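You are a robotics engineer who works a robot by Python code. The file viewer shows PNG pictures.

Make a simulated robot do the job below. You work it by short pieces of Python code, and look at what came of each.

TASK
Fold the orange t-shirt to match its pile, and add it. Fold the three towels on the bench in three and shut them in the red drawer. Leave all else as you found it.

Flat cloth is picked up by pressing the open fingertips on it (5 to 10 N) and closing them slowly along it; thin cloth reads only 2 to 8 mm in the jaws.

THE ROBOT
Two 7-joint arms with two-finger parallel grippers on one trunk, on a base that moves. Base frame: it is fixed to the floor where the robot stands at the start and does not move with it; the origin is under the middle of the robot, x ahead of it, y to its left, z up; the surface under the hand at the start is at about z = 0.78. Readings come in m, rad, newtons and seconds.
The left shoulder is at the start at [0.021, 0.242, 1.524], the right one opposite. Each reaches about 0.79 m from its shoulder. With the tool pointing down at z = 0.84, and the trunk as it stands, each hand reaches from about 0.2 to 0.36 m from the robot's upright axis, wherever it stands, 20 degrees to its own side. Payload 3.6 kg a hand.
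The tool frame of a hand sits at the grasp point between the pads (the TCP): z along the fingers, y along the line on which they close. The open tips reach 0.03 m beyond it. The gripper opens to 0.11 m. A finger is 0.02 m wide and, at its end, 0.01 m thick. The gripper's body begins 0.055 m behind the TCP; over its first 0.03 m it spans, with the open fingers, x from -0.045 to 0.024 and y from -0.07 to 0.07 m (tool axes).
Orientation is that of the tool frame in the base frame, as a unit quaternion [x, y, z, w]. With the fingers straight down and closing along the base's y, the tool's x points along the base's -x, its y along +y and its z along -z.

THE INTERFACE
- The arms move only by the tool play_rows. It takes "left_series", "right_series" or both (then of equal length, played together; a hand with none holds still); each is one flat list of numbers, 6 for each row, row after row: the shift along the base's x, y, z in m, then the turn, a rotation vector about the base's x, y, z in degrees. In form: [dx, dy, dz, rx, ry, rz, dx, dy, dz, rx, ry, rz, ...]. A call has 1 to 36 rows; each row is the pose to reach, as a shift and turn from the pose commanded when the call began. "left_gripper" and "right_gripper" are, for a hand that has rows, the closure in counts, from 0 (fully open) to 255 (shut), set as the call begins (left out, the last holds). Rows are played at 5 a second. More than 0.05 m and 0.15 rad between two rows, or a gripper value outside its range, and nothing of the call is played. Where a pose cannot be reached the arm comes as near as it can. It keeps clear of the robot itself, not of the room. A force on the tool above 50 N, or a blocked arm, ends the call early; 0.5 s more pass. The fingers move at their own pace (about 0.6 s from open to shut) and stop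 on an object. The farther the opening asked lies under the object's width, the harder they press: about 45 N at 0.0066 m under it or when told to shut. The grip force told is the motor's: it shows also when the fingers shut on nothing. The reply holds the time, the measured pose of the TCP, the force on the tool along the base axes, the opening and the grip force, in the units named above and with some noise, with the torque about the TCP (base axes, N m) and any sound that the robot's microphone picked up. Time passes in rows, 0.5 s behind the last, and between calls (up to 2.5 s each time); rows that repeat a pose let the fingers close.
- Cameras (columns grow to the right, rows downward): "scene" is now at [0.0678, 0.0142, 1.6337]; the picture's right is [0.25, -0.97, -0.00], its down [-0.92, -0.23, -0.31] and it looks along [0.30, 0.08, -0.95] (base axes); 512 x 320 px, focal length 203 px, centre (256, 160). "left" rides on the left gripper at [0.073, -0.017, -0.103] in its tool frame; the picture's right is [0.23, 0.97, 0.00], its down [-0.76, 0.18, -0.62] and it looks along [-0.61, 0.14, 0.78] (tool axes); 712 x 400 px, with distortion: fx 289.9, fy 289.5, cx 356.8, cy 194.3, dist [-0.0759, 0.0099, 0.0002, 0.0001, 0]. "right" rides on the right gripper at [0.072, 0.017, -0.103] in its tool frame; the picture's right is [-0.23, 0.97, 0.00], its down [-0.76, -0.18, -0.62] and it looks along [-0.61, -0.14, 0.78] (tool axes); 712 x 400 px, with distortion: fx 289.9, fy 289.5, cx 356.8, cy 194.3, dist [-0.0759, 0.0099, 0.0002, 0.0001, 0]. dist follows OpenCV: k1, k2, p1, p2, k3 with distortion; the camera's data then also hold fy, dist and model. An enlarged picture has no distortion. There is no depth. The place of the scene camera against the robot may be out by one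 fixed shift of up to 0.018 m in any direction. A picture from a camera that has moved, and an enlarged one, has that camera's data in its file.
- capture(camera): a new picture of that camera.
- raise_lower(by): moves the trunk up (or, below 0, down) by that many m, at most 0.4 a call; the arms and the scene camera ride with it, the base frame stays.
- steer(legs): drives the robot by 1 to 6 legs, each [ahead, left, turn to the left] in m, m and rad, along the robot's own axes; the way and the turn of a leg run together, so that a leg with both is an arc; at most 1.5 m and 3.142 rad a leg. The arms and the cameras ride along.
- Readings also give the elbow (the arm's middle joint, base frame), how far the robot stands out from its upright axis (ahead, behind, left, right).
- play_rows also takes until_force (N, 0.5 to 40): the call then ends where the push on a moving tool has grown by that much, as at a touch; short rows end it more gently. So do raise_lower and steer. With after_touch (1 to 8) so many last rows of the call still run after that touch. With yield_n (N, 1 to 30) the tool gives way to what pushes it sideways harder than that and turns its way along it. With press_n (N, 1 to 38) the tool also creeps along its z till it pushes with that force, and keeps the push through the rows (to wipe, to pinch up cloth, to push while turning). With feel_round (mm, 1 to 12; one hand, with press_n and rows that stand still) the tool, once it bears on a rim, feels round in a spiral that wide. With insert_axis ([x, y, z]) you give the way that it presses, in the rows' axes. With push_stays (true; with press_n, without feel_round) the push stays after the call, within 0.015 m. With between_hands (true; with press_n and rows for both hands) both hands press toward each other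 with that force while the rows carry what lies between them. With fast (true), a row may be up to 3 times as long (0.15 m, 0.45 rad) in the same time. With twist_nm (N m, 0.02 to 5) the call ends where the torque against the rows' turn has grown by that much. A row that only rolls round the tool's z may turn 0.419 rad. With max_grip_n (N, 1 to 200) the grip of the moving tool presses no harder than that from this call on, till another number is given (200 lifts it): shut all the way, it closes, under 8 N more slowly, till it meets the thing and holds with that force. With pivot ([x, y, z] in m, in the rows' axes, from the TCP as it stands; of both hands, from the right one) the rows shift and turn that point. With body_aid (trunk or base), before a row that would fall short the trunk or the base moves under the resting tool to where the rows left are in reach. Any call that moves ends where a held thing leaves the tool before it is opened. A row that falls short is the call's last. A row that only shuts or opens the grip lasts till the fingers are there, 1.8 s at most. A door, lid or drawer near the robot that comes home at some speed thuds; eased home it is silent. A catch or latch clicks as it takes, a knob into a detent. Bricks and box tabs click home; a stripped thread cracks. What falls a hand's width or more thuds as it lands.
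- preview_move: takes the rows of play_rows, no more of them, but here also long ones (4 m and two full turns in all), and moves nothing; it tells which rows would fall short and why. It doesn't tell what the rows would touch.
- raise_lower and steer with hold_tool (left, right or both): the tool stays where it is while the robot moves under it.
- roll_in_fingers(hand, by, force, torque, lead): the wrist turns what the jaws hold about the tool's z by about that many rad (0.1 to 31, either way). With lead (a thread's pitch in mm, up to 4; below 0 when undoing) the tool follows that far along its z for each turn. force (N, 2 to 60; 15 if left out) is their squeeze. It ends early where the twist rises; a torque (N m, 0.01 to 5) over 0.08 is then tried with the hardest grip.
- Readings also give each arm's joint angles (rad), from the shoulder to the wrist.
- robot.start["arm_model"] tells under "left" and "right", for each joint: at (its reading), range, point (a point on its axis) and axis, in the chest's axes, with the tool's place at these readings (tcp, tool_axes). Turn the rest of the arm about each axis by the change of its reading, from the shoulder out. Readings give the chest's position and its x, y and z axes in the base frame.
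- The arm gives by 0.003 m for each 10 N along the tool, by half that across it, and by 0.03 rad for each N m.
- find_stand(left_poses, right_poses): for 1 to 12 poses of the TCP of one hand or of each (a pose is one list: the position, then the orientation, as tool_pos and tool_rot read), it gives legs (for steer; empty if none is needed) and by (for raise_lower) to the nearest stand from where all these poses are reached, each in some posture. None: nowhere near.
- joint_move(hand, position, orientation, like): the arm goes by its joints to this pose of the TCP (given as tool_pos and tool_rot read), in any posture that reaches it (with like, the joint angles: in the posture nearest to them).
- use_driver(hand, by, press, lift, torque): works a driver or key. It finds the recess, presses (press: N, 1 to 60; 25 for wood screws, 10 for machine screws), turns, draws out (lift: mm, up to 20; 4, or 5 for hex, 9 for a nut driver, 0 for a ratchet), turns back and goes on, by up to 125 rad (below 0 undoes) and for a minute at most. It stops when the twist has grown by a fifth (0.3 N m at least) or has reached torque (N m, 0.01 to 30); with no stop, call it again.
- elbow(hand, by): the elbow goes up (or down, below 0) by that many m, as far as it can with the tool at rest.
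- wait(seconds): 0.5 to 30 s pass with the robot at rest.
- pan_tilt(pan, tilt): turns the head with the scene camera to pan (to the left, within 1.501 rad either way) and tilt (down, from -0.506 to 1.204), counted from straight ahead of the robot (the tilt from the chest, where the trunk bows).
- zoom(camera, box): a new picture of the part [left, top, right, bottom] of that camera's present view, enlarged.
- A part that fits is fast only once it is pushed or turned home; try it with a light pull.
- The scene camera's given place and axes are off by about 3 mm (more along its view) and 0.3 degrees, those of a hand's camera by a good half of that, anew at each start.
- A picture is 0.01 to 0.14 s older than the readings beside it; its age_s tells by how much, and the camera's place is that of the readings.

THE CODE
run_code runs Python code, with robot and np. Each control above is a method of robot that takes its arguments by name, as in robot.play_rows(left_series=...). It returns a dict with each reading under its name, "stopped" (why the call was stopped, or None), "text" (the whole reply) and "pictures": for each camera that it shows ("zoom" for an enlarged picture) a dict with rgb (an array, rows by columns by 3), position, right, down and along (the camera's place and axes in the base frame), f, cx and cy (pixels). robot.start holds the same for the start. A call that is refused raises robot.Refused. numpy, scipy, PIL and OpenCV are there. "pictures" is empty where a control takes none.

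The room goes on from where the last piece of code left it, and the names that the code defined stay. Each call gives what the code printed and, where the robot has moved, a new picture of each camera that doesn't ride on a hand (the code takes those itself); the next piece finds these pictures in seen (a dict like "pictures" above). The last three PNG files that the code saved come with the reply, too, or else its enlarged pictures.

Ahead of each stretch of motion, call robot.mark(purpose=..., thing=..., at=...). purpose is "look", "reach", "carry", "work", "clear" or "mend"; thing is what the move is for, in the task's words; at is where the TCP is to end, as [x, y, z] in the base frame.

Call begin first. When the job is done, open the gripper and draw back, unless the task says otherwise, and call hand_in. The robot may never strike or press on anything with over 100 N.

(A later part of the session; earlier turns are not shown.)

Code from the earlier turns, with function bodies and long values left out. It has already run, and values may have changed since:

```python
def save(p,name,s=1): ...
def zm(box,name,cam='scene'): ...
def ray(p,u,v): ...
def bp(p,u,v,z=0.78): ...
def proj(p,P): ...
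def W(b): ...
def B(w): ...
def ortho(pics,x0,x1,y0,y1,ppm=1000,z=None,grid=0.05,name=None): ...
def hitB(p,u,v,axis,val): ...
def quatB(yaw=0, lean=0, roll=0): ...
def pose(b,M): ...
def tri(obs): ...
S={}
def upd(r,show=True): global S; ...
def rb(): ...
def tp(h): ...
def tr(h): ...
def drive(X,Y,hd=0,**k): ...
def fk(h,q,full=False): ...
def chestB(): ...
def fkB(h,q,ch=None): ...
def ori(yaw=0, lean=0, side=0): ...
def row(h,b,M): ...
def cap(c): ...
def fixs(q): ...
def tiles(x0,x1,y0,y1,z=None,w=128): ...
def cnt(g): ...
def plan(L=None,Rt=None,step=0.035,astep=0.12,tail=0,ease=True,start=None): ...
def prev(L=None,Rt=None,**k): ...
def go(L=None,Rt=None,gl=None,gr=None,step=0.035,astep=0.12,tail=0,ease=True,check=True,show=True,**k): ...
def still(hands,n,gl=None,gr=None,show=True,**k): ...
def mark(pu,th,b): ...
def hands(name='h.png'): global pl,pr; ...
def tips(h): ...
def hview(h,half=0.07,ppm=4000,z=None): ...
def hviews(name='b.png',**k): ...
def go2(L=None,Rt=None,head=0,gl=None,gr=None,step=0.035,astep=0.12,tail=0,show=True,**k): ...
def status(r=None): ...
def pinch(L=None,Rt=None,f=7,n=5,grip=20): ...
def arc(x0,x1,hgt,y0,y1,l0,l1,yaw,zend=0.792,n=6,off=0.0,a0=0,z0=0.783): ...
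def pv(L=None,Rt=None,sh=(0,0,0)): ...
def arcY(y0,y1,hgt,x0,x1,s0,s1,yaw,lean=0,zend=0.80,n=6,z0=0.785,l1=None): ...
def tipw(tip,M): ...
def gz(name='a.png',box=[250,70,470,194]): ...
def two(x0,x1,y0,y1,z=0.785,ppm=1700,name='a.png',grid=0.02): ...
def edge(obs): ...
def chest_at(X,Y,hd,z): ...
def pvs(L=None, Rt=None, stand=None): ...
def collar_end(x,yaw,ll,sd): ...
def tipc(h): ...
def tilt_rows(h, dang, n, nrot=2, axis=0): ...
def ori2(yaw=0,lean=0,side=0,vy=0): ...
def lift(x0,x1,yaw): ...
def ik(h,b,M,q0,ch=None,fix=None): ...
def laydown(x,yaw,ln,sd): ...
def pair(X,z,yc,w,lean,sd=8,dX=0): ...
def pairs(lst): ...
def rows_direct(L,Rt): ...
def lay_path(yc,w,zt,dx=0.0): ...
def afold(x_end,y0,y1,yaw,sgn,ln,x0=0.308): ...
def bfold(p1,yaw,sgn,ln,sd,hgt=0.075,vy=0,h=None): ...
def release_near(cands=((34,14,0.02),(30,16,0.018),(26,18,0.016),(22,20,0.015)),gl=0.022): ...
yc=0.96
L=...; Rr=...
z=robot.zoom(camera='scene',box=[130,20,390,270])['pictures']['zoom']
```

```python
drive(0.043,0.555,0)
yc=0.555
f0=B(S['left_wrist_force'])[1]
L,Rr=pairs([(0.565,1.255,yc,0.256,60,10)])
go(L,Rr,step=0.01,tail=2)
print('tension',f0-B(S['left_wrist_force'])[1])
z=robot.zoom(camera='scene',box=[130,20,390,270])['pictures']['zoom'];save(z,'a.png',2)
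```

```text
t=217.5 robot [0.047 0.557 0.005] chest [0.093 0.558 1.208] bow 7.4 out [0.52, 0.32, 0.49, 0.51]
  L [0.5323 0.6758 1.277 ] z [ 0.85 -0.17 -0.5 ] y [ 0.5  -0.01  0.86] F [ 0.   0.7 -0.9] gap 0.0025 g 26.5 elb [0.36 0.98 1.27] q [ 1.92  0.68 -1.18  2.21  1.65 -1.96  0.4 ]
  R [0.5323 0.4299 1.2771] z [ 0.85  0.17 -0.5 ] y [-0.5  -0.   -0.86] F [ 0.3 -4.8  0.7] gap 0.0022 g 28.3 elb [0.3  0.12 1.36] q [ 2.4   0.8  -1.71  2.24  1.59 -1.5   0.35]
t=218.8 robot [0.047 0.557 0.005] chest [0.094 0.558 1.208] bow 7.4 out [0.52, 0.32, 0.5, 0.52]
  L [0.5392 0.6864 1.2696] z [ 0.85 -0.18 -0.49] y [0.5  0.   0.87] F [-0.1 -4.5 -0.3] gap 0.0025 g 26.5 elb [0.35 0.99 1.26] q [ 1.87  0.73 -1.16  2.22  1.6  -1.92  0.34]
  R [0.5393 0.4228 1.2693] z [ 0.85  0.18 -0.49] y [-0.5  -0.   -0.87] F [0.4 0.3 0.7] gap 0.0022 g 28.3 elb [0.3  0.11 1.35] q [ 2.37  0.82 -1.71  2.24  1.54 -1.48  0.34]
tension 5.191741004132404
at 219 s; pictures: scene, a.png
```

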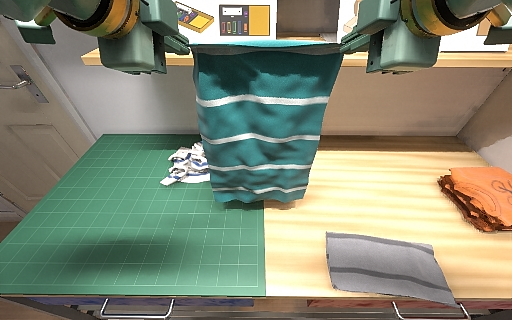

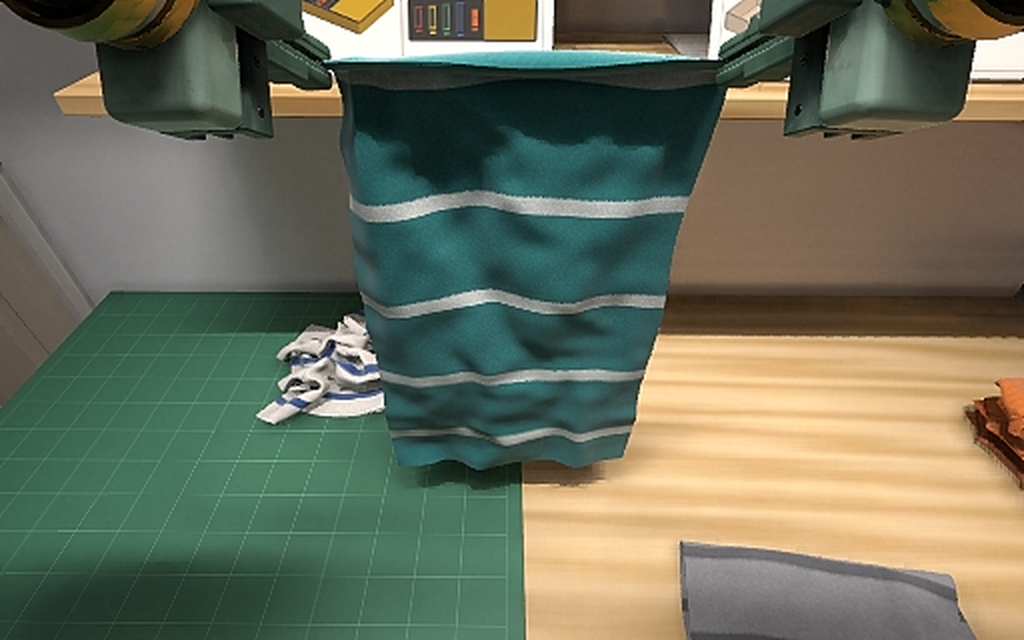

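```python
zf=fixs(z);print([np.round(hitB(zf,u/2,v/2,0,0.57),3) for u,v in((400,465),(520,467),(624,457),(515,298))])
def lay_path(yc,w,zt):
    d=zt-1.22
    P=[(0.585,1.265,60),(0.625,1.26,60),(0.665,1.255,60),(0.690,1.25,59),(0.676,1.234,54),(0.643,1.208,47),(0.608,1.181,40),(0.573,1.153,33),(0.538,1.123,26),(0.504,1.092,19),(0.47,1.06,12),(0.438,1.027,6),(0.408,0.993,1),(0.381,0.958,-4),(0.357,0.925,-8),(0.338,0.896,-11),(0.327,0.876,-13),(0.323,0.868,-14)]
    out=[]
    for i,(X,z,ln) in enumerate(P):
        f=min(1,(z-0.868)/(1.208-0.868))
        out.append((X,z+d*f,yc,w,ln,10+2*(1-f)))
    return pairs(out)
L,Rr=lay_path(0.55,0.250,1.208)
o=rows_direct(L,Rr);t=robot.preview_move(**o)['text'];print(t)
if 'every row' in t:
    mark('carry','teal towel',L[-1][0])
    upd(robot.play_rows(**o))
    hands()
    T=tiles(0.3,0.8,0.35,0.78,w=110)
    ortho(T,0.28,0.8,0.3,0.8,ppm=1700,z=0.783,name='a.png')
```

```text
[array([0.57 , 0.69 , 0.837]), array([0.57 , 0.546, 0.835]), array([0.57 , 0.425, 0.856]), array([0.57 , 0.557, 1.085])]
every row is in reach
t=225.1 robot [0.047 0.557 0.005] chest [0.093 0.558 1.209] bow 7.4 out [0.39, 0.32, 0.51, 0.52]
  L [0.3297 0.6818 0.8968] z [-0.24 -0.21 -0.95] y [ 0.97  0.   -0.25] F [-0.3 -3.8  0.2] gap 0.0025 g 27.0 elb [0.32 1.   1.1 ] q [ 1.21  0.8  -1.54  2.28  1.87 -1.64  0.39]
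  R [0.3296 0.4175 0.8969] z [-0.24  0.21 -0.95] y [-0.97  0.    0.24] F [0.5 3.3 1. ] gap 0.0022 g 28.0 elb [0.35 0.11 1.19] q [ 1.68  0.8  -2.07  2.31  1.8  -1.18  0.24]
at 225 s; pictures: scene, h.png, a.png
```

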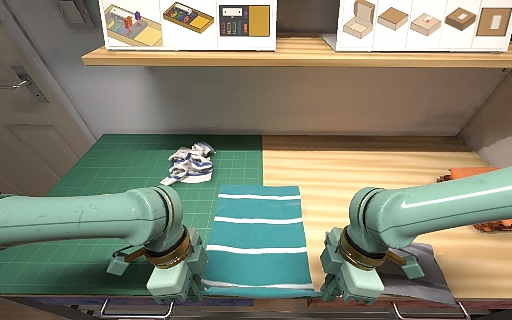

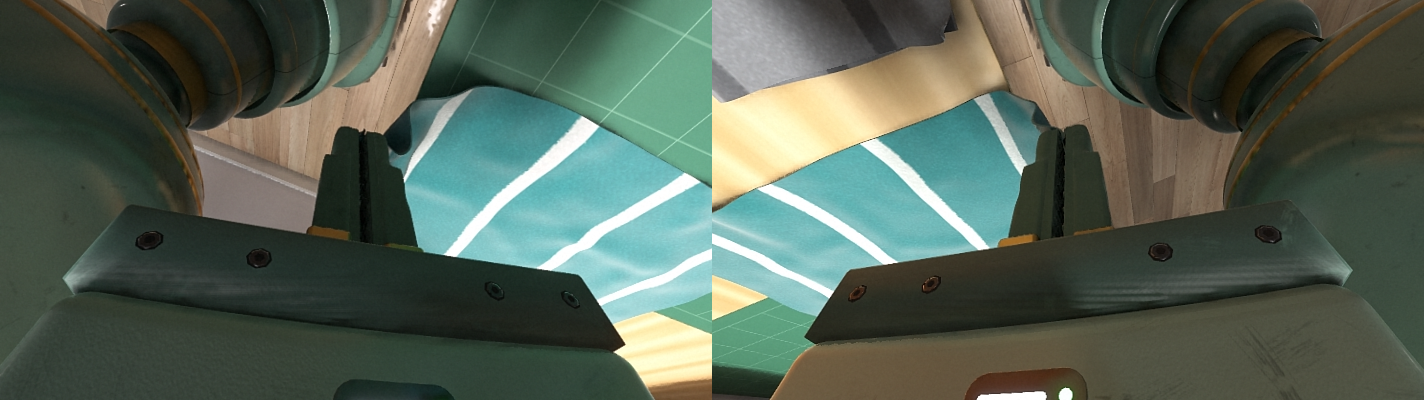

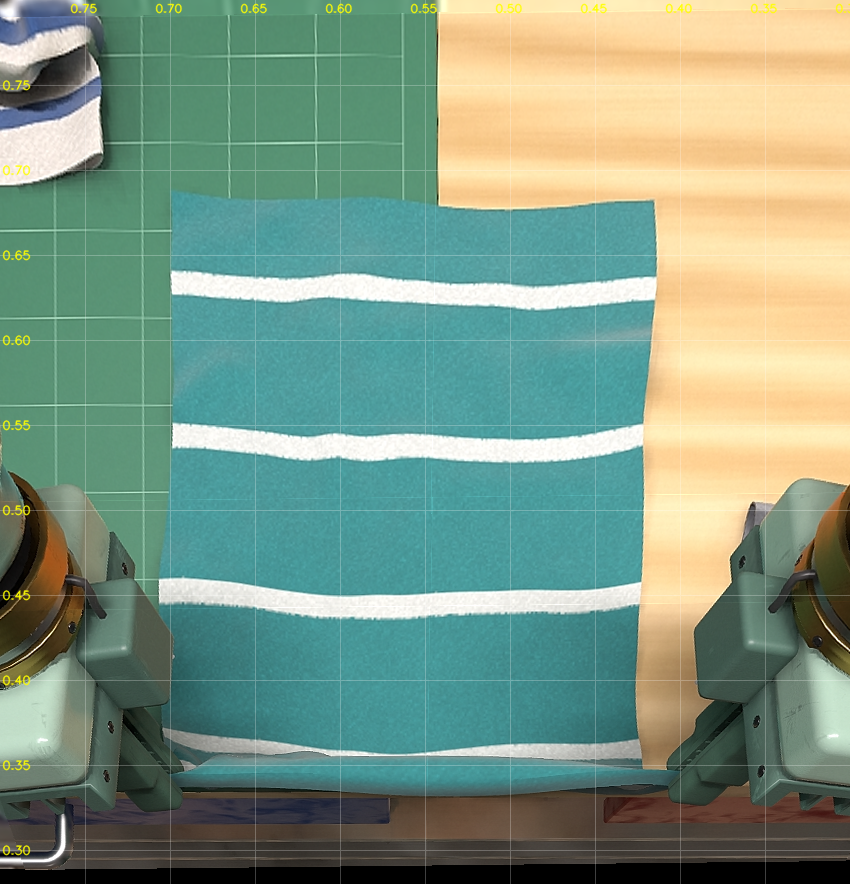

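```python
mark('work','teal towel',[0.507,0.682,0.82])
drive(0.077,0.557,0)
a=tipc('left');b=tipc('right');print(a,b)
L=afold(0.485,a[1],0.681,-90,-1,-46,x0=a[0]);Rr=afold(0.485,b[1],0.433,90,1,-46,x0=b[0])
go(L,Rr,step=0.022)
hands()
T=tiles(0.3,0.8,0.35,0.78,w=110)
ortho(T,0.28,0.8,0.3,0.8,ppm=1700,z=0.785,name='a.png');
```

```text
t=226.3 robot [0.074 0.553 0.002] chest [0.12  0.557 1.209] bow 7.3 out [0.38, 0.33, 0.51, 0.52]
  L [0.3577 0.68   0.8973] z [-0.24 -0.2  -0.95] y [ 0.97 -0.   -0.24] F [-0.2 -3.2  0.1] gap 0.0025 g 26.2 elb [0.35 1.   1.1 ] q [ 1.21  0.8  -1.54  2.28  1.87 -1.64  0.39]
  R [0.3564 0.4161 0.8976] z [-0.23  0.21 -0.95] y [-0.97  0.01  0.24] F [-0.1  3.4  0.9] gap 0.0022 g 27.7 elb [0.38 0.11 1.19] q [ 1.68  0.8  -2.07  2.31  1.8  -1.18  0.25]
[0.35047961 0.67393783 0.86881387] [0.34949236 0.42234719 0.8691032 ]
t=228.8 robot [0.074 0.553 0.002] chest [0.122 0.557 1.209] bow 7.4 out [0.62, 0.33, 0.33, 0.34]
  L [0.5075 0.681  0.8183] z [-0.72 -0.   -0.69] y [ 0.69  0.   -0.72] F [-0.3  0.5  0.9] gap 0.0025 g 26.3 elb [0.42 0.82 1.07] q [ 1.27  0.16 -1.68  0.78  2.68 -2.26 -0.13]
  R [0.5071 0.4324 0.8183] z [-0.72  0.   -0.69] y [-0.69  0.    0.72] F [1.2 1.  1.9] gap 0.0022 g 28.0 elb [0.43 0.29 1.09] q [ 1.35  0.17 -1.89  0.81  2.79 -2.11 -0.24]
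at 229 s; pictures: scene, h.png, a.png
```

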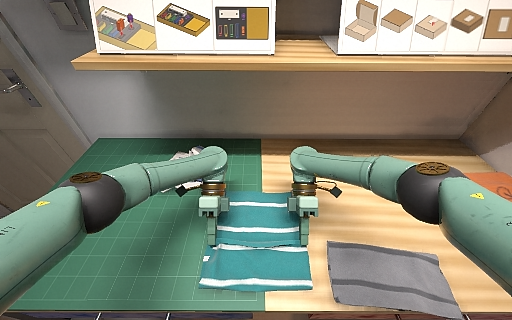

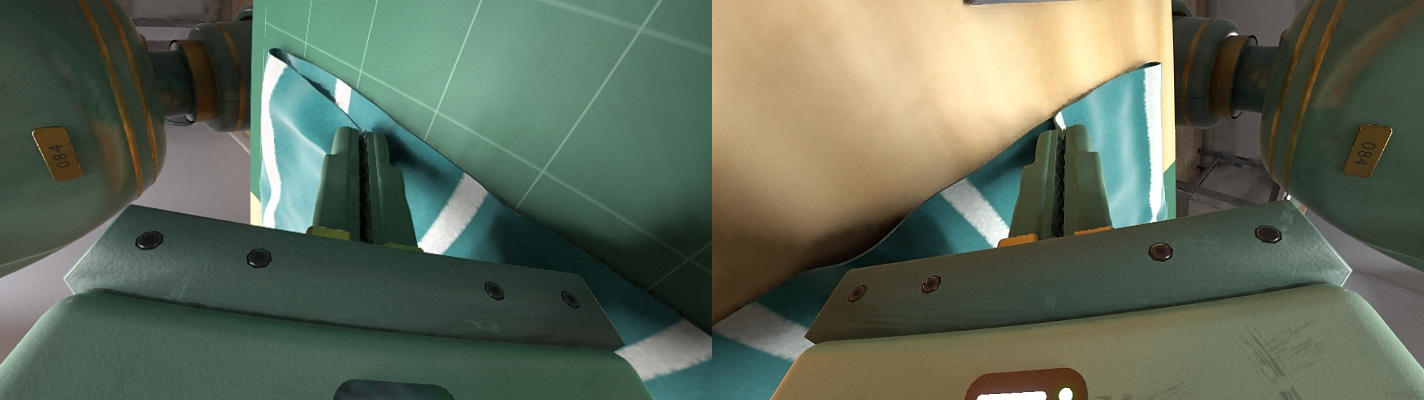

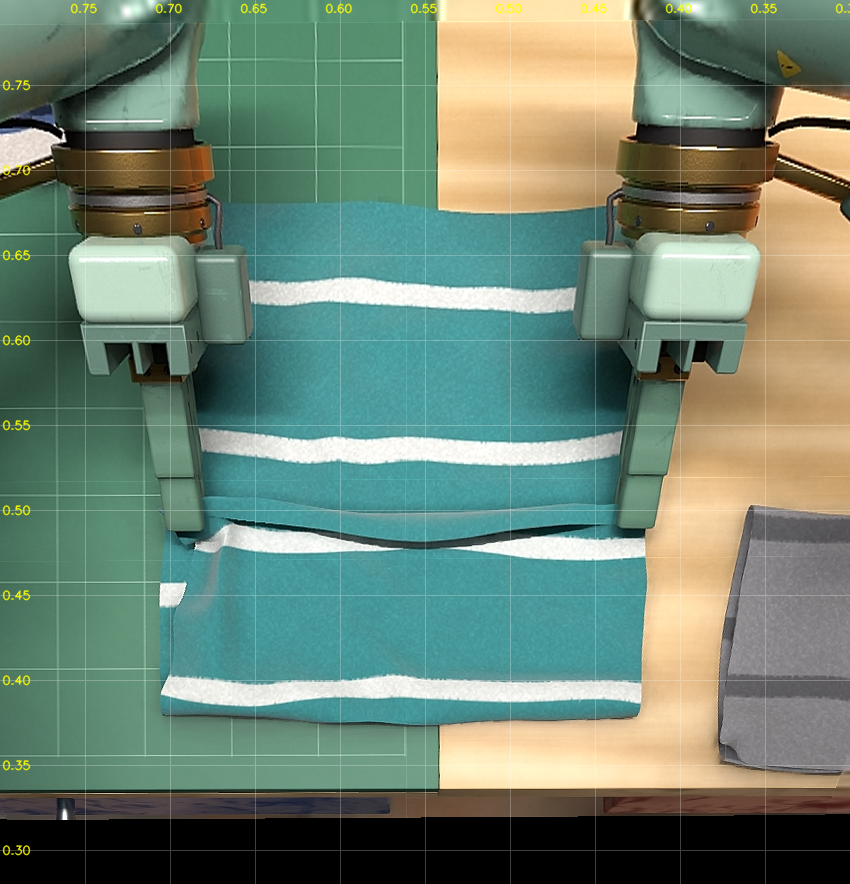

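```python
mark('reach','teal towel',[0.668,0.686,0.82])
def to_far(xl,yl,xr,yr,vl=0,vr=0):
    a=tipc('left');b=tipc('right')
    for ln in(-42,-38,-34):
        L=[tipw(a+[0.026,0,0.022],ori(-90,ln)),tipw([xl-0.065,(a[1]+yl)/2,0.85],ori2(-90,-12,0,vl/2)),tipw([xl,yl,0.825],ori2(-90,0,0,vl))]
        Rr=[tipw(b+[0.026,0,0.022],ori(90,ln)),tipw([xr-0.065,(b[1]+yr)/2,0.85],ori2(90,-12,0,vr/2)),tipw([xr,yr,0.825],ori2(90,0,0,vr))]
        if prev(L,Rr,step=0.03):
            go2(L,Rr,head=2,gl=0.03,gr=0.03,step=0.03);return True
if to_far(0.668,0.686,0.663,0.428,-4,-4):
    hviews(z=0.783)
    T=tiles(0.3,0.8,0.35,0.78,w=110)
    ortho(T,0.28,0.8,0.3,0.8,ppm=1700,z=0.785,name='a.png');
```

```text
preview 10 rows: every row is in reach
t=232.4 robot [0.074 0.553 0.002] chest [0.122 0.557 1.209] bow 7.4 out [0.65, 0.33, 0.35, 0.36]
  L [0.6683 0.6866 0.8556] z [-0.  0. -1.] y [ 1.   -0.07 -0.  ] F [-0.2  0.4  0. ] gap 0.0304 g 0.2 elb [0.43 0.84 1.11] q [ 1.37  0.23 -1.5   0.91  1.81 -1.66 -0.46]
  R [0.6638 0.4282 0.855 ] z [-0. -0. -1.] y [-1.    0.07  0.  ] F [ 0.2 -0.6  0.5] gap 0.0304 g 0.1 elb [0.44 0.26 1.12] q [ 1.42  0.26 -1.61  0.97  1.88 -1.58 -0.29]
at 232 s; pictures: scene, b.png, a.png
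```

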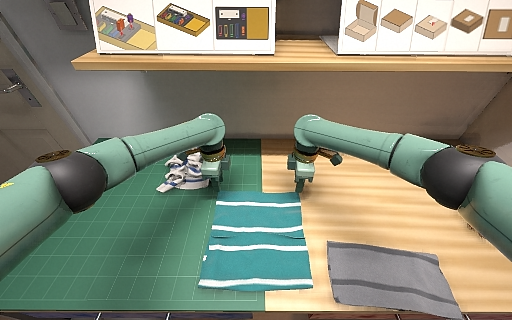

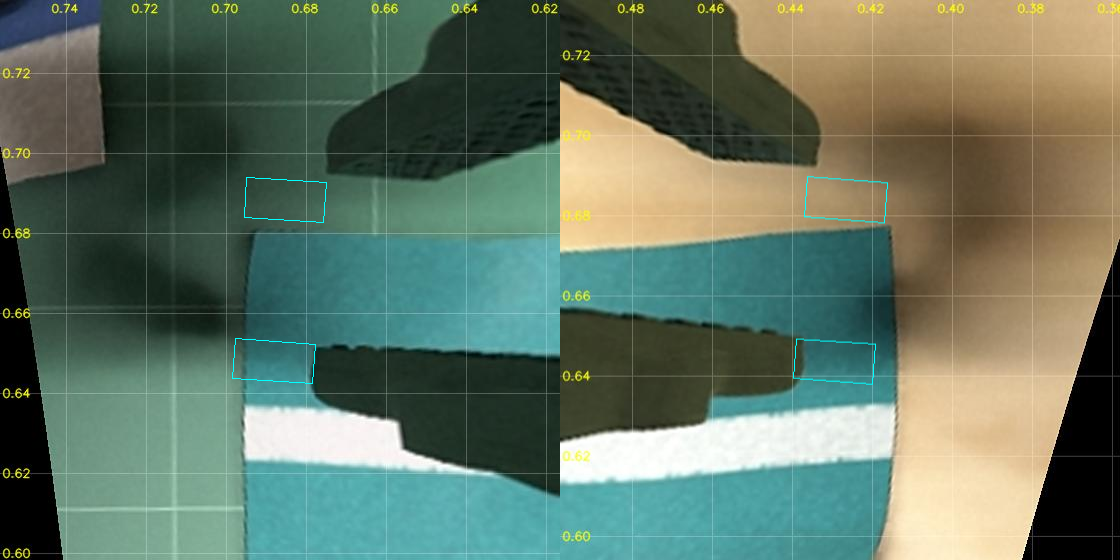

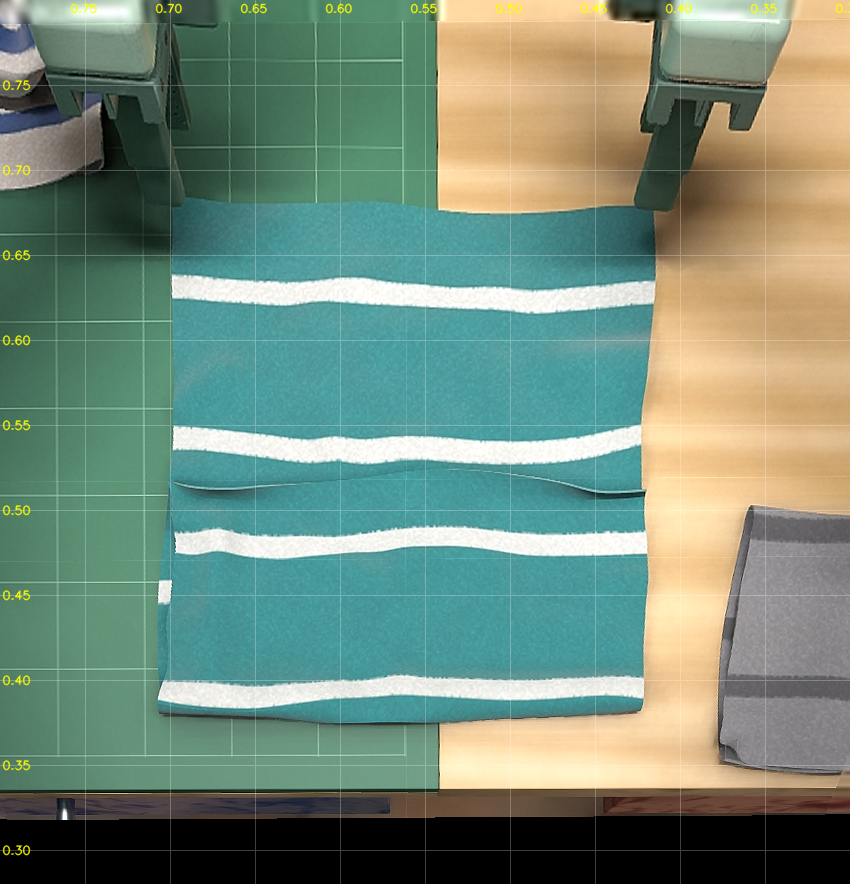

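```python
pinch([tipw([0.667,0.683,0.786],ori2(-90,0,0,-2))],[tipw([0.6635,0.427,0.786],ori2(90,0,0,2))],n=4,grip=25)
if min(S['left_finger_gap'],S['right_finger_gap'])>0.0012:
    L=bfold([0.409,0.689,0.802],-90,-1,48,10,vy=-1,h='left');Rr=bfold([0.408,0.435,0.802],90,1,48,10,vy=1,h='right')
    mark('work','teal towel',L[-1][0])
    go(L,Rr,step=0.024)
hands()
T=tiles(0.3,0.8,0.35,0.78,w=110)
ortho(T,0.28,0.7,0.3,0.8,ppm=1700,z=0.79,name='a.png');
```

```text
pressed [(array([0.6668, 0.6822, 0.8132]), [1.1, 0.1, 6.6]), (array([0.6629, 0.427 , 0.8119]), [-1.2, -0.8, 8.0])]
t=237.1 robot [0.074 0.553 0.002] chest [0.12  0.557 1.209] bow 7.3 out [0.65, 0.33, 0.33, 0.35]
  L [0.6665 0.6811 0.8145] z [ 0.   -0.01 -1.  ] y [ 1.   -0.04  0.  ] F [-1.7 -2.1  6.6] gap 0.0019 g 28.0 elb [0.43 0.82 1.09] q [ 1.3   0.17 -1.49  0.79  1.73 -1.55 -0.51]
  R [0.6627 0.4273 0.8121] z [-0.  0. -1.] y [-1.   -0.04  0.  ] F [-0.8  0.5  7.3] gap 0.0025 g 28.1 elb [0.43 0.28 1.1 ] q [ 1.33  0.21 -1.59  0.84  1.8  -1.5  -0.5 ]
t=240.9 robot [0.074 0.553 0.002] chest [0.122 0.557 1.21 ] bow 7.4 out [0.34, 0.33, 0.52, 0.51]
  L [0.387  0.6953 0.8186] z [ 0.73 -0.18 -0.66] y [ 0.67 -0.01  0.74] F [ 0.1 -0.5 -0.2] gap 0.0019 g 26.4 elb [0.29 1.01 1.02] q [ 0.85  0.8  -1.94  2.33  0.1  -1.68  0.76]
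  R [0.3856 0.4295 0.8194] z [ 0.73  0.19 -0.66] y [-0.67 -0.01 -0.74] F [ 0.5 -2.9  0.6] gap 0.0025 g 28.0 elb [0.32 0.13 1.03] q [ 0.96  0.74 -2.06  2.32  0.16 -1.78  0.9 ]
at 241 s; pictures: scene, h.png, a.png
```

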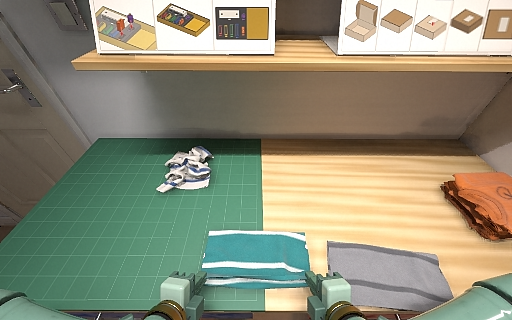

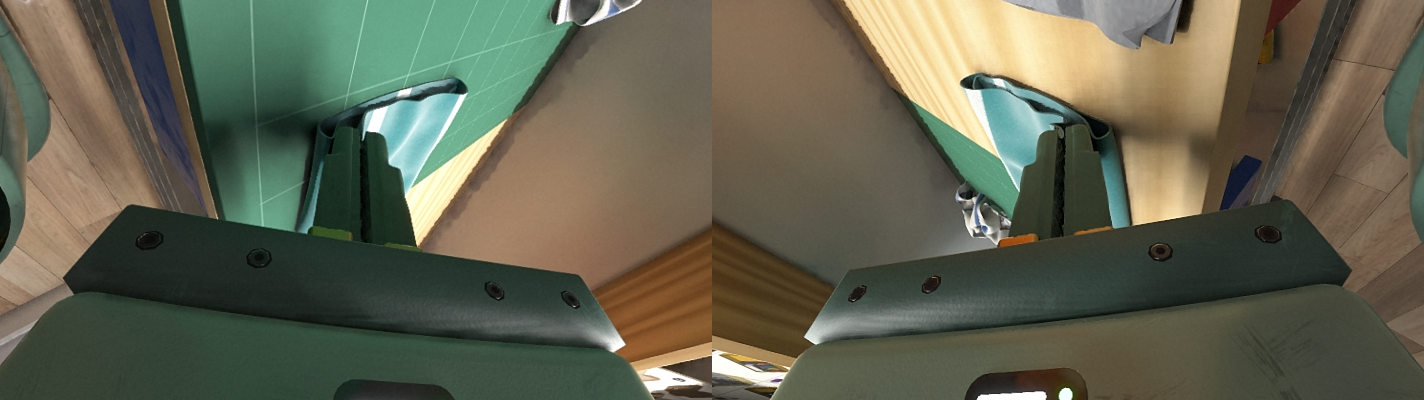

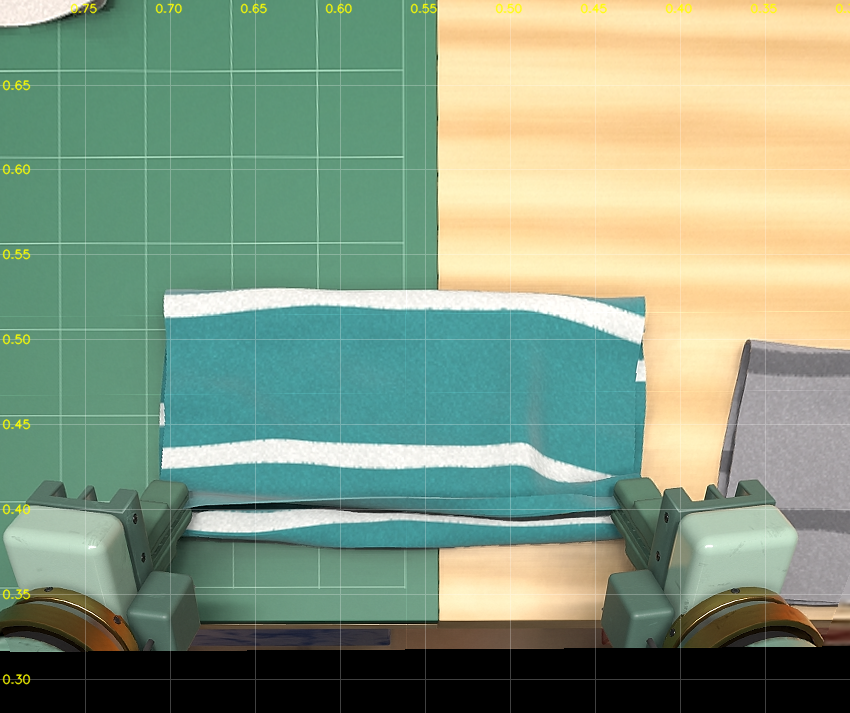

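```python
mark('clear','teal towel',[0.41,0.69,0.9])
if release_near(cands=((32,15,0.022),(26,18,0.02),(22,20,0.017))):
    T=tiles(0.3,0.8,0.35,0.78,w=110)
    ortho(T,0.28,0.7,0.3,0.8,ppm=1500,z=0.79,name='a.png')
    mark('reach','white striped towel',[0.69,0.90,0.82])
    drive(0.108,0.825,0)
    T=tiles(0.64,0.95,0.68,0.99,w=85)
    ortho(T,0.63,0.92,0.68,0.97,ppm=3000,z=0.785,grid=0.02,name='b.png')
    z=robot.zoom(camera='scene',box=[215,140,300,205])['pictures']['zoom'];save(z,'c.png',2)
```

```text
32 15 0.022
preview 9 rows: every row is in reach
t=243.9 robot [0.074 0.553 0.002] chest [0.122 0.557 1.209] bow 7.4 out [0.4, 0.33, 0.51, 0.48]
  L [0.4085 0.6945 0.8948] z [ 0.01 -0.14 -0.99] y [1.   0.01 0.  ] F [-0.2  0.3  0.3] gap 0.0217 g 0.0 elb [0.37 1.   1.15] q [ 1.48  0.79 -1.82  2.28  1.61 -1.46  0.4 ]
  R [0.4085 0.4509 0.8945] z [ 0.    0.13 -0.99] y [-1. -0. -0.] F [ 0.1 -0.8  0.5] gap 0.0223 g 0.0 elb [0.4  0.14 1.15] q [ 1.52  0.67 -1.85  2.25  1.62 -1.46  0.49]
t=246.0 robot [ 0.108  0.831 -0.003] chest [0.155 0.831 1.209] bow 7.4 out [0.4, 0.33, 0.51, 0.48]
  L [0.4419 0.9683 0.8947] z [ 0.01 -0.14 -0.99] y [1.   0.   0.01] F [-0.2 -0.7 -0.3] gap 0.0217 g 0.0 elb [0.41 1.28 1.15] q [ 1.48  0.79 -1.82  2.28  1.61 -1.46  0.4 ]
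  R [0.4411 0.7241 0.8941] z [ 0.    0.13 -0.99] y [-1.  0. -0.] F [ 0.5 -1.   0.4] gap 0.0223 g 0.0 elb [0.43 0.42 1.15] q [ 1.52  0.67 -1.85  2.25  1.62 -1.46  0.49]
at 246 s; pictures: scene, a.png, b.png, c.png
```

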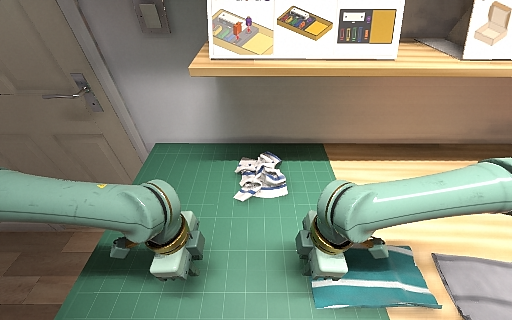

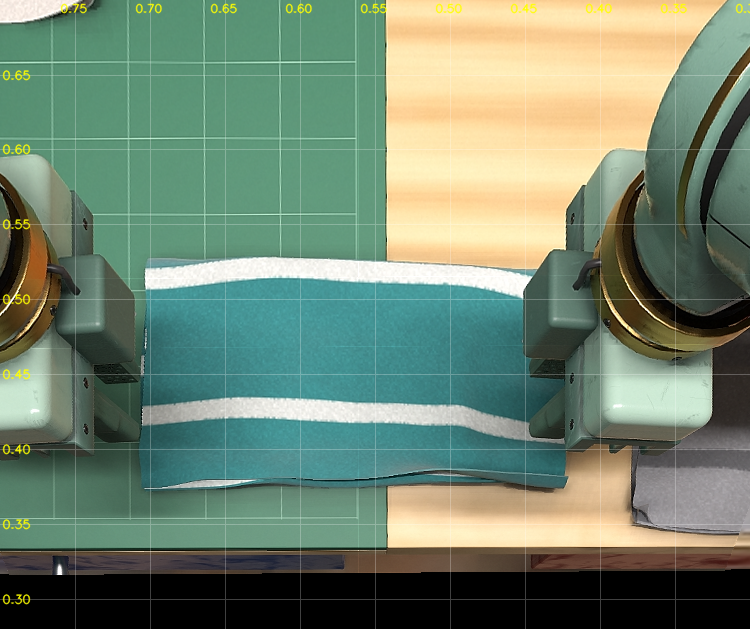

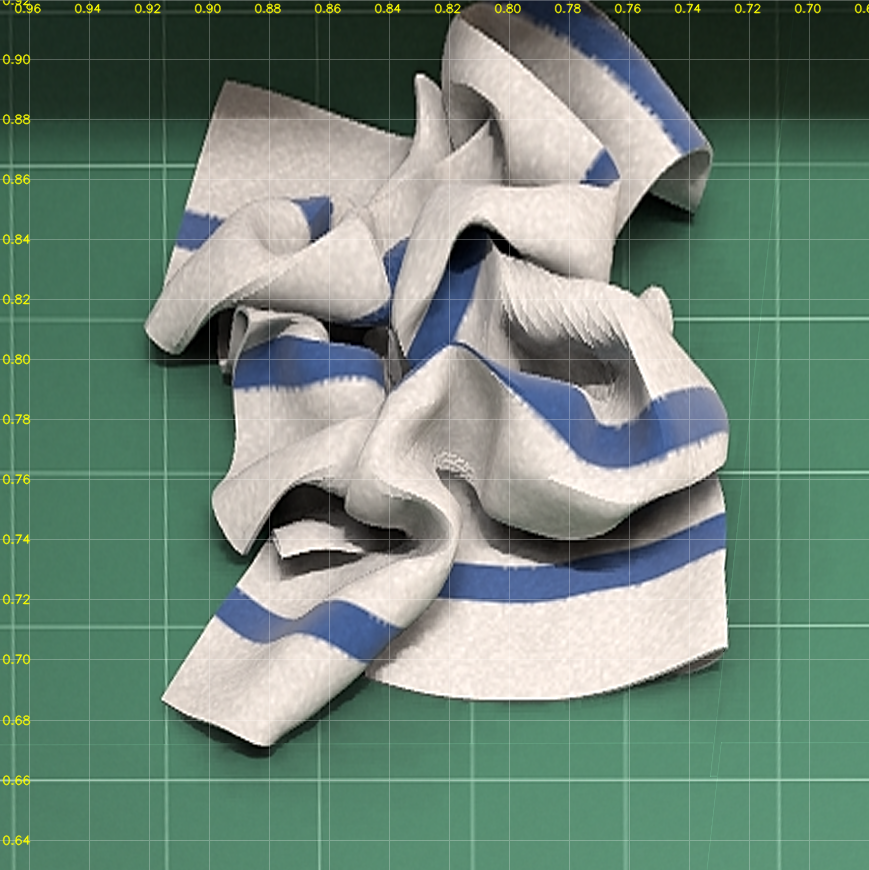

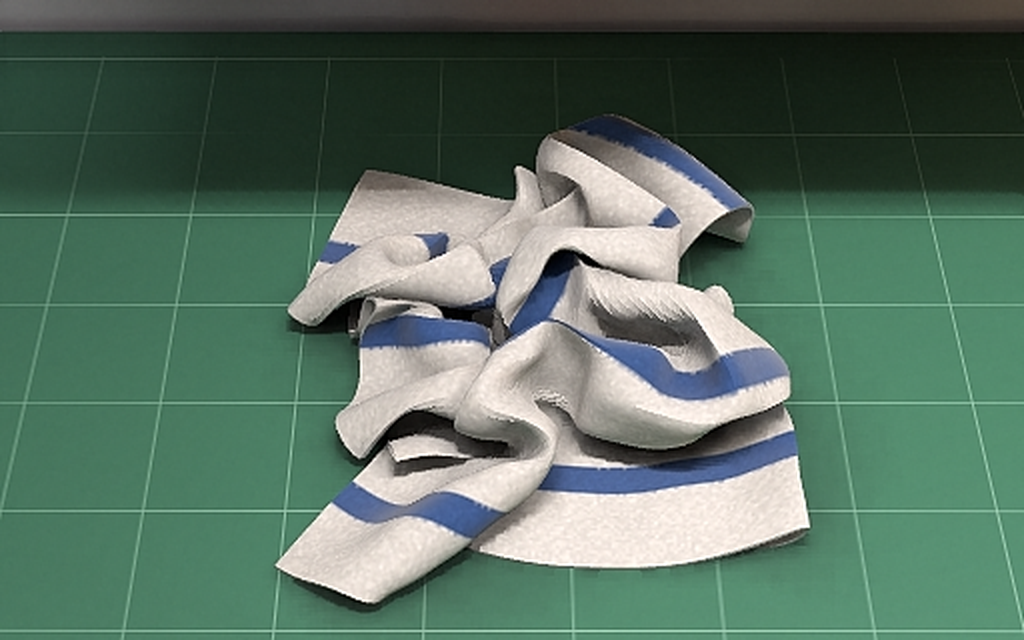

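```python
L=[tipw([0.60,0.92,0.855],ori2(-90,0,-4,-15)),tipw([0.691,0.898,0.828],ori2(-90,0,-2,-27))]
Rr=[tipw([0.61,0.735,0.855],ori2(90,0,4,5)),tipw([0.706,0.741,0.828],ori2(90,0,2,10))]
ok=prev(L+[tipw([0.693,0.898,0.78],ori2(-90,0,-2,-27))],Rr+[tipw([0.708,0.741,0.78],ori2(90,0,2,10))])
if ok:
    go(L,Rr,gl=0.03,gr=0.03)
    hviews(z=0.785)
```

```text
preview 11 rows: every row is in reach
t=248.6 robot [ 0.108  0.831 -0.002] chest [0.154 0.832 1.209] bow 7.4 out [0.66, 0.33, 0.32, 0.32]
  L [0.6913 0.8998 0.8583] z [-0.02 -0.04 -1.  ] y [ 0.89 -0.45 -0.  ] F [ 0.4  0.6 -0.2] gap 0.0298 g 0.0 elb [0.47 1.08 1.12] q [ 1.42  0.11 -1.61  0.86  1.91 -1.59 -0.81]
  R [0.7062 0.7406 0.8581] z [-0.01  0.04 -1.  ] y [-0.98 -0.18  0.  ] F [ 0.2 -0.3  0.2] gap 0.0304 g 0.1 elb [0.48 0.58 1.12] q [ 1.44  0.14 -1.64  0.81  1.94 -1.56 -0.6 ]
at 249 s; pictures: scene, b.png
```

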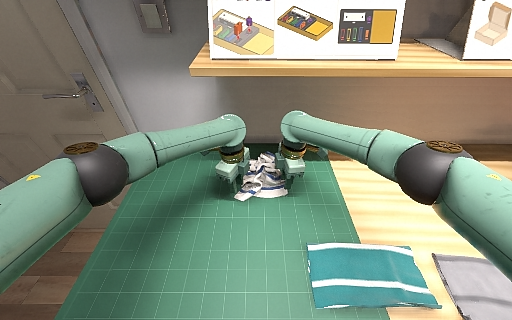

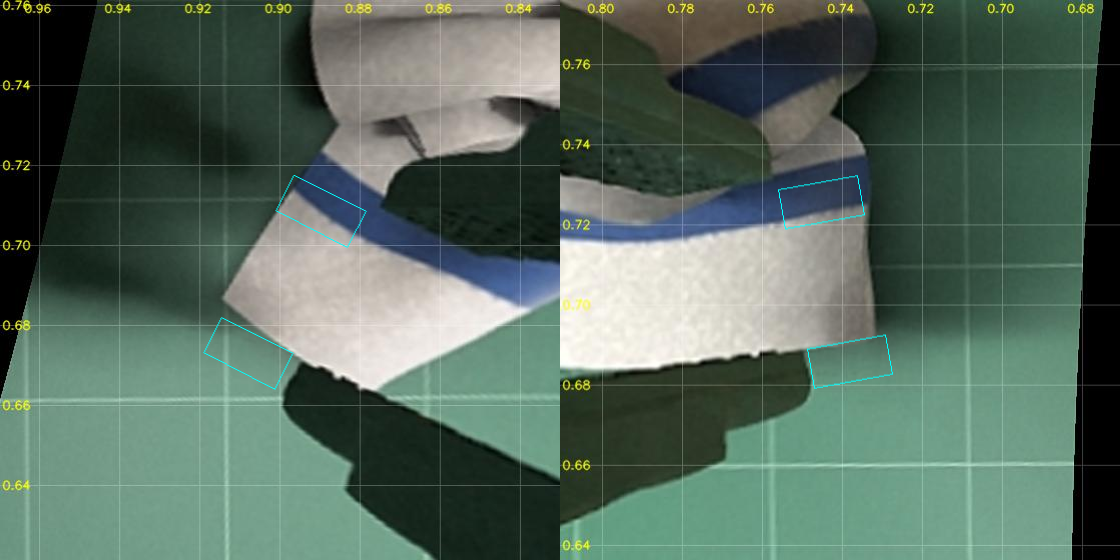

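```python
pinch([tipw([0.692,0.898,0.789],ori2(-90,0,-2,-27))],[tipw([0.702,0.743,0.789],ori2(90,0,2,10))],n=5,grip=25)
gz('b.png')
if min(S['left_finger_gap'],S['right_finger_gap'])>0.0012:
    mark('carry','white striped towel',[0.59,0.99,1.27])
    yc=0.825
    L=[tipw([0.68,0.90,0.82],ori2(-90,5,-2,-22))]+pairs([(0.63,0.97,yc,0.20,28,5),(0.61,1.16,yc+0.02,0.225,50,10),(0.625,1.255,yc+0.02,0.238,60,10)])[0]
    Rr=[tipw([0.688,0.74,0.82],ori2(90,5,2,8))]+pairs([(0.63,0.97,yc,0.20,28,5),(0.61,1.16,yc+0.02,0.225,50,10),(0.625,1.255,yc+0.02,0.238,60,10)])[1]
    go(L,Rr,step=0.035,tail=3)
    z=robot.zoom(camera='scene',box=[130,20,390,270])['pictures']['zoom'];save(z,'a.png',2.5)
```

```text
pressed [(array([0.6928, 0.8989, 0.8132]), [-0.6, 1.5, 7.8]), (array([0.7021, 0.7423, 0.8132]), [0.1, -1.1, 7.1])]
t=253.4 robot [ 0.108  0.831 -0.003] chest [0.154 0.832 1.21 ] bow 7.3 out [0.65, 0.33, 0.3, 0.31]
  L [0.6931 0.8976 0.8134] z [-0.01 -0.03 -1.  ] y [ 0.89 -0.45  0.  ] F [ 0.1 -0.2  7. ] gap 0.0022 g 25.9 elb [0.47 1.05 1.1 ] q [ 1.34  0.03 -1.6   0.68  1.82 -1.49 -0.93]
  R [0.7028 0.7417 0.8137] z [ 0.    0.03 -1.  ] y [-0.99 -0.17 -0.01] F [ 1.5 -2.5  5.8] gap 0.0025 g 28.4 elb [0.47 0.6  1.1 ] q [ 1.35  0.08 -1.63  0.69  1.86 -1.46 -0.68]
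t=257.3 robot [ 0.108  0.831 -0.002] chest [0.155 0.832 1.209] bow 7.4 out [0.52, 0.33, 0.51, 0.49]
  L [0.5962 0.9611 1.266 ] z [ 0.84 -0.21 -0.5 ] y [ 0.51 -0.01  0.86] F [ -0.1 -28.2   0.2] gap 0.0022 g 26.7 elb [0.39 1.28 1.3 ] q [ 2.06  0.81 -1.38  2.25  1.56 -1.67  0.31]
  R [0.5959 0.7297 1.2661] z [ 0.84  0.21 -0.5 ] y [-0.51 -0.01 -0.86] F [ 0.1 23.6 -0.1] gap 0.0025 g 28.6 elb [0.41 0.41 1.31] q [ 2.11  0.72 -1.44  2.22  1.56 -1.69  0.39]
at 257 s; pictures: scene, b.png, a.png
```

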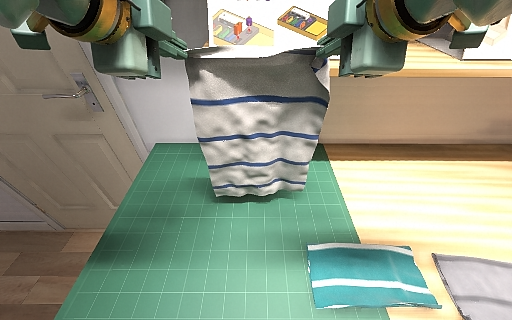

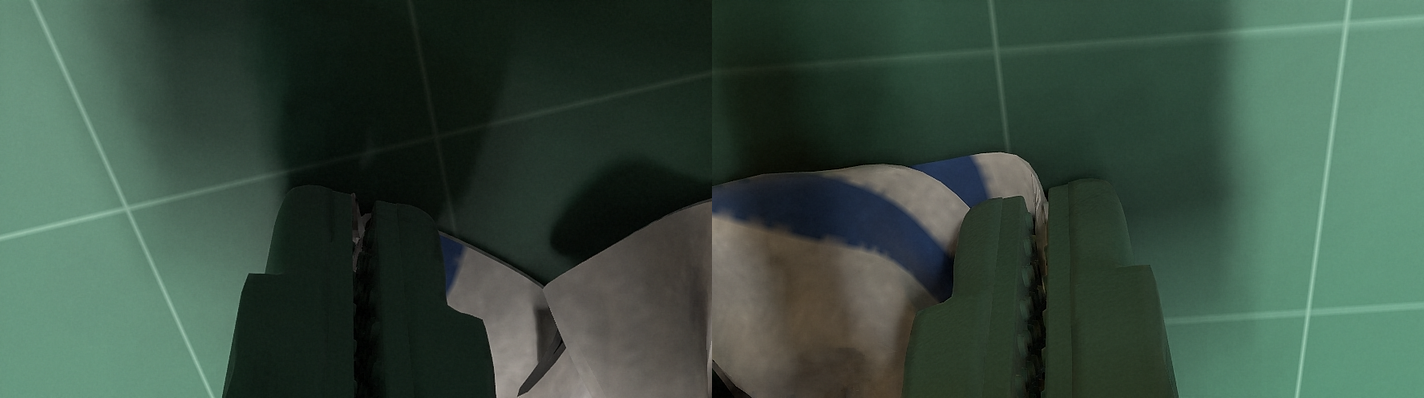

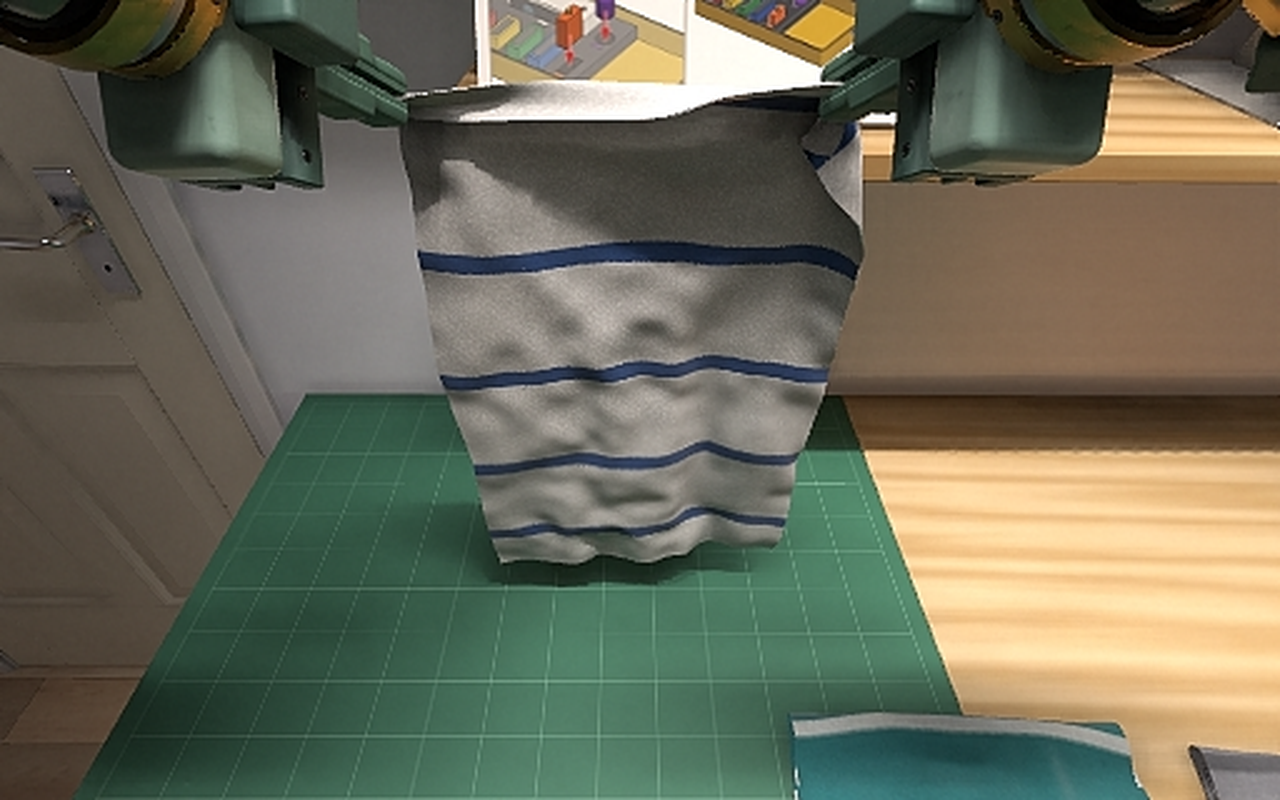

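```python
mark('mend','white striped towel',tp('right')+[0,0.012,0])
upd(robot.play_rows(left_series=[float(x) for x in list(W([0,-0.006,0]))+[0,0,0]+list(W([0,-0.012,0]))+[0,0,0]+list(W([0,-0.012,0]))+[0,0,0]],right_series=[float(x) for x in list(W([0,0.006,0]))+[0,0,0]+list(W([0,0.012,0]))+[0,0,0]+list(W([0,0.012,0]))+[0,0,0]]))
print(tipc('left')-tipc('right'))
hands()
save(robot.zoom(camera='right',box=[280,20,600,230])['pictures']['zoom'],'a.png',1.5)
save(robot.zoom(camera='scene',box=[270,35,360,115])['pictures']['zoom'],'b.png',2)
```

```text
t=258.4 robot [ 0.108  0.83  -0.003] chest [0.155 0.832 1.209] bow 7.4 out [0.52, 0.33, 0.51, 0.48]
  L [0.5976 0.9566 1.2668] z [ 0.85 -0.18 -0.5 ] y [ 0.5  -0.    0.86] F [ 0.1 -5.5 -0.4] gap 0.0022 g 26.5 elb [0.4  1.27 1.3 ] q [ 2.08  0.78 -1.4   2.24  1.57 -1.72  0.35]
  R [0.5977 0.7353 1.2671] z [ 0.85  0.18 -0.5 ] y [-0.51 -0.   -0.86] F [0.4 1.2 0.8] gap 0.0025 g 28.8 elb [0.41 0.42 1.32] q [ 2.13  0.69 -1.45  2.21  1.57 -1.73  0.43]
[-9.18274896e-05  2.10272909e-01 -2.31542298e-04]
at 259 s; pictures: scene, h.png, a.png, b.png
```

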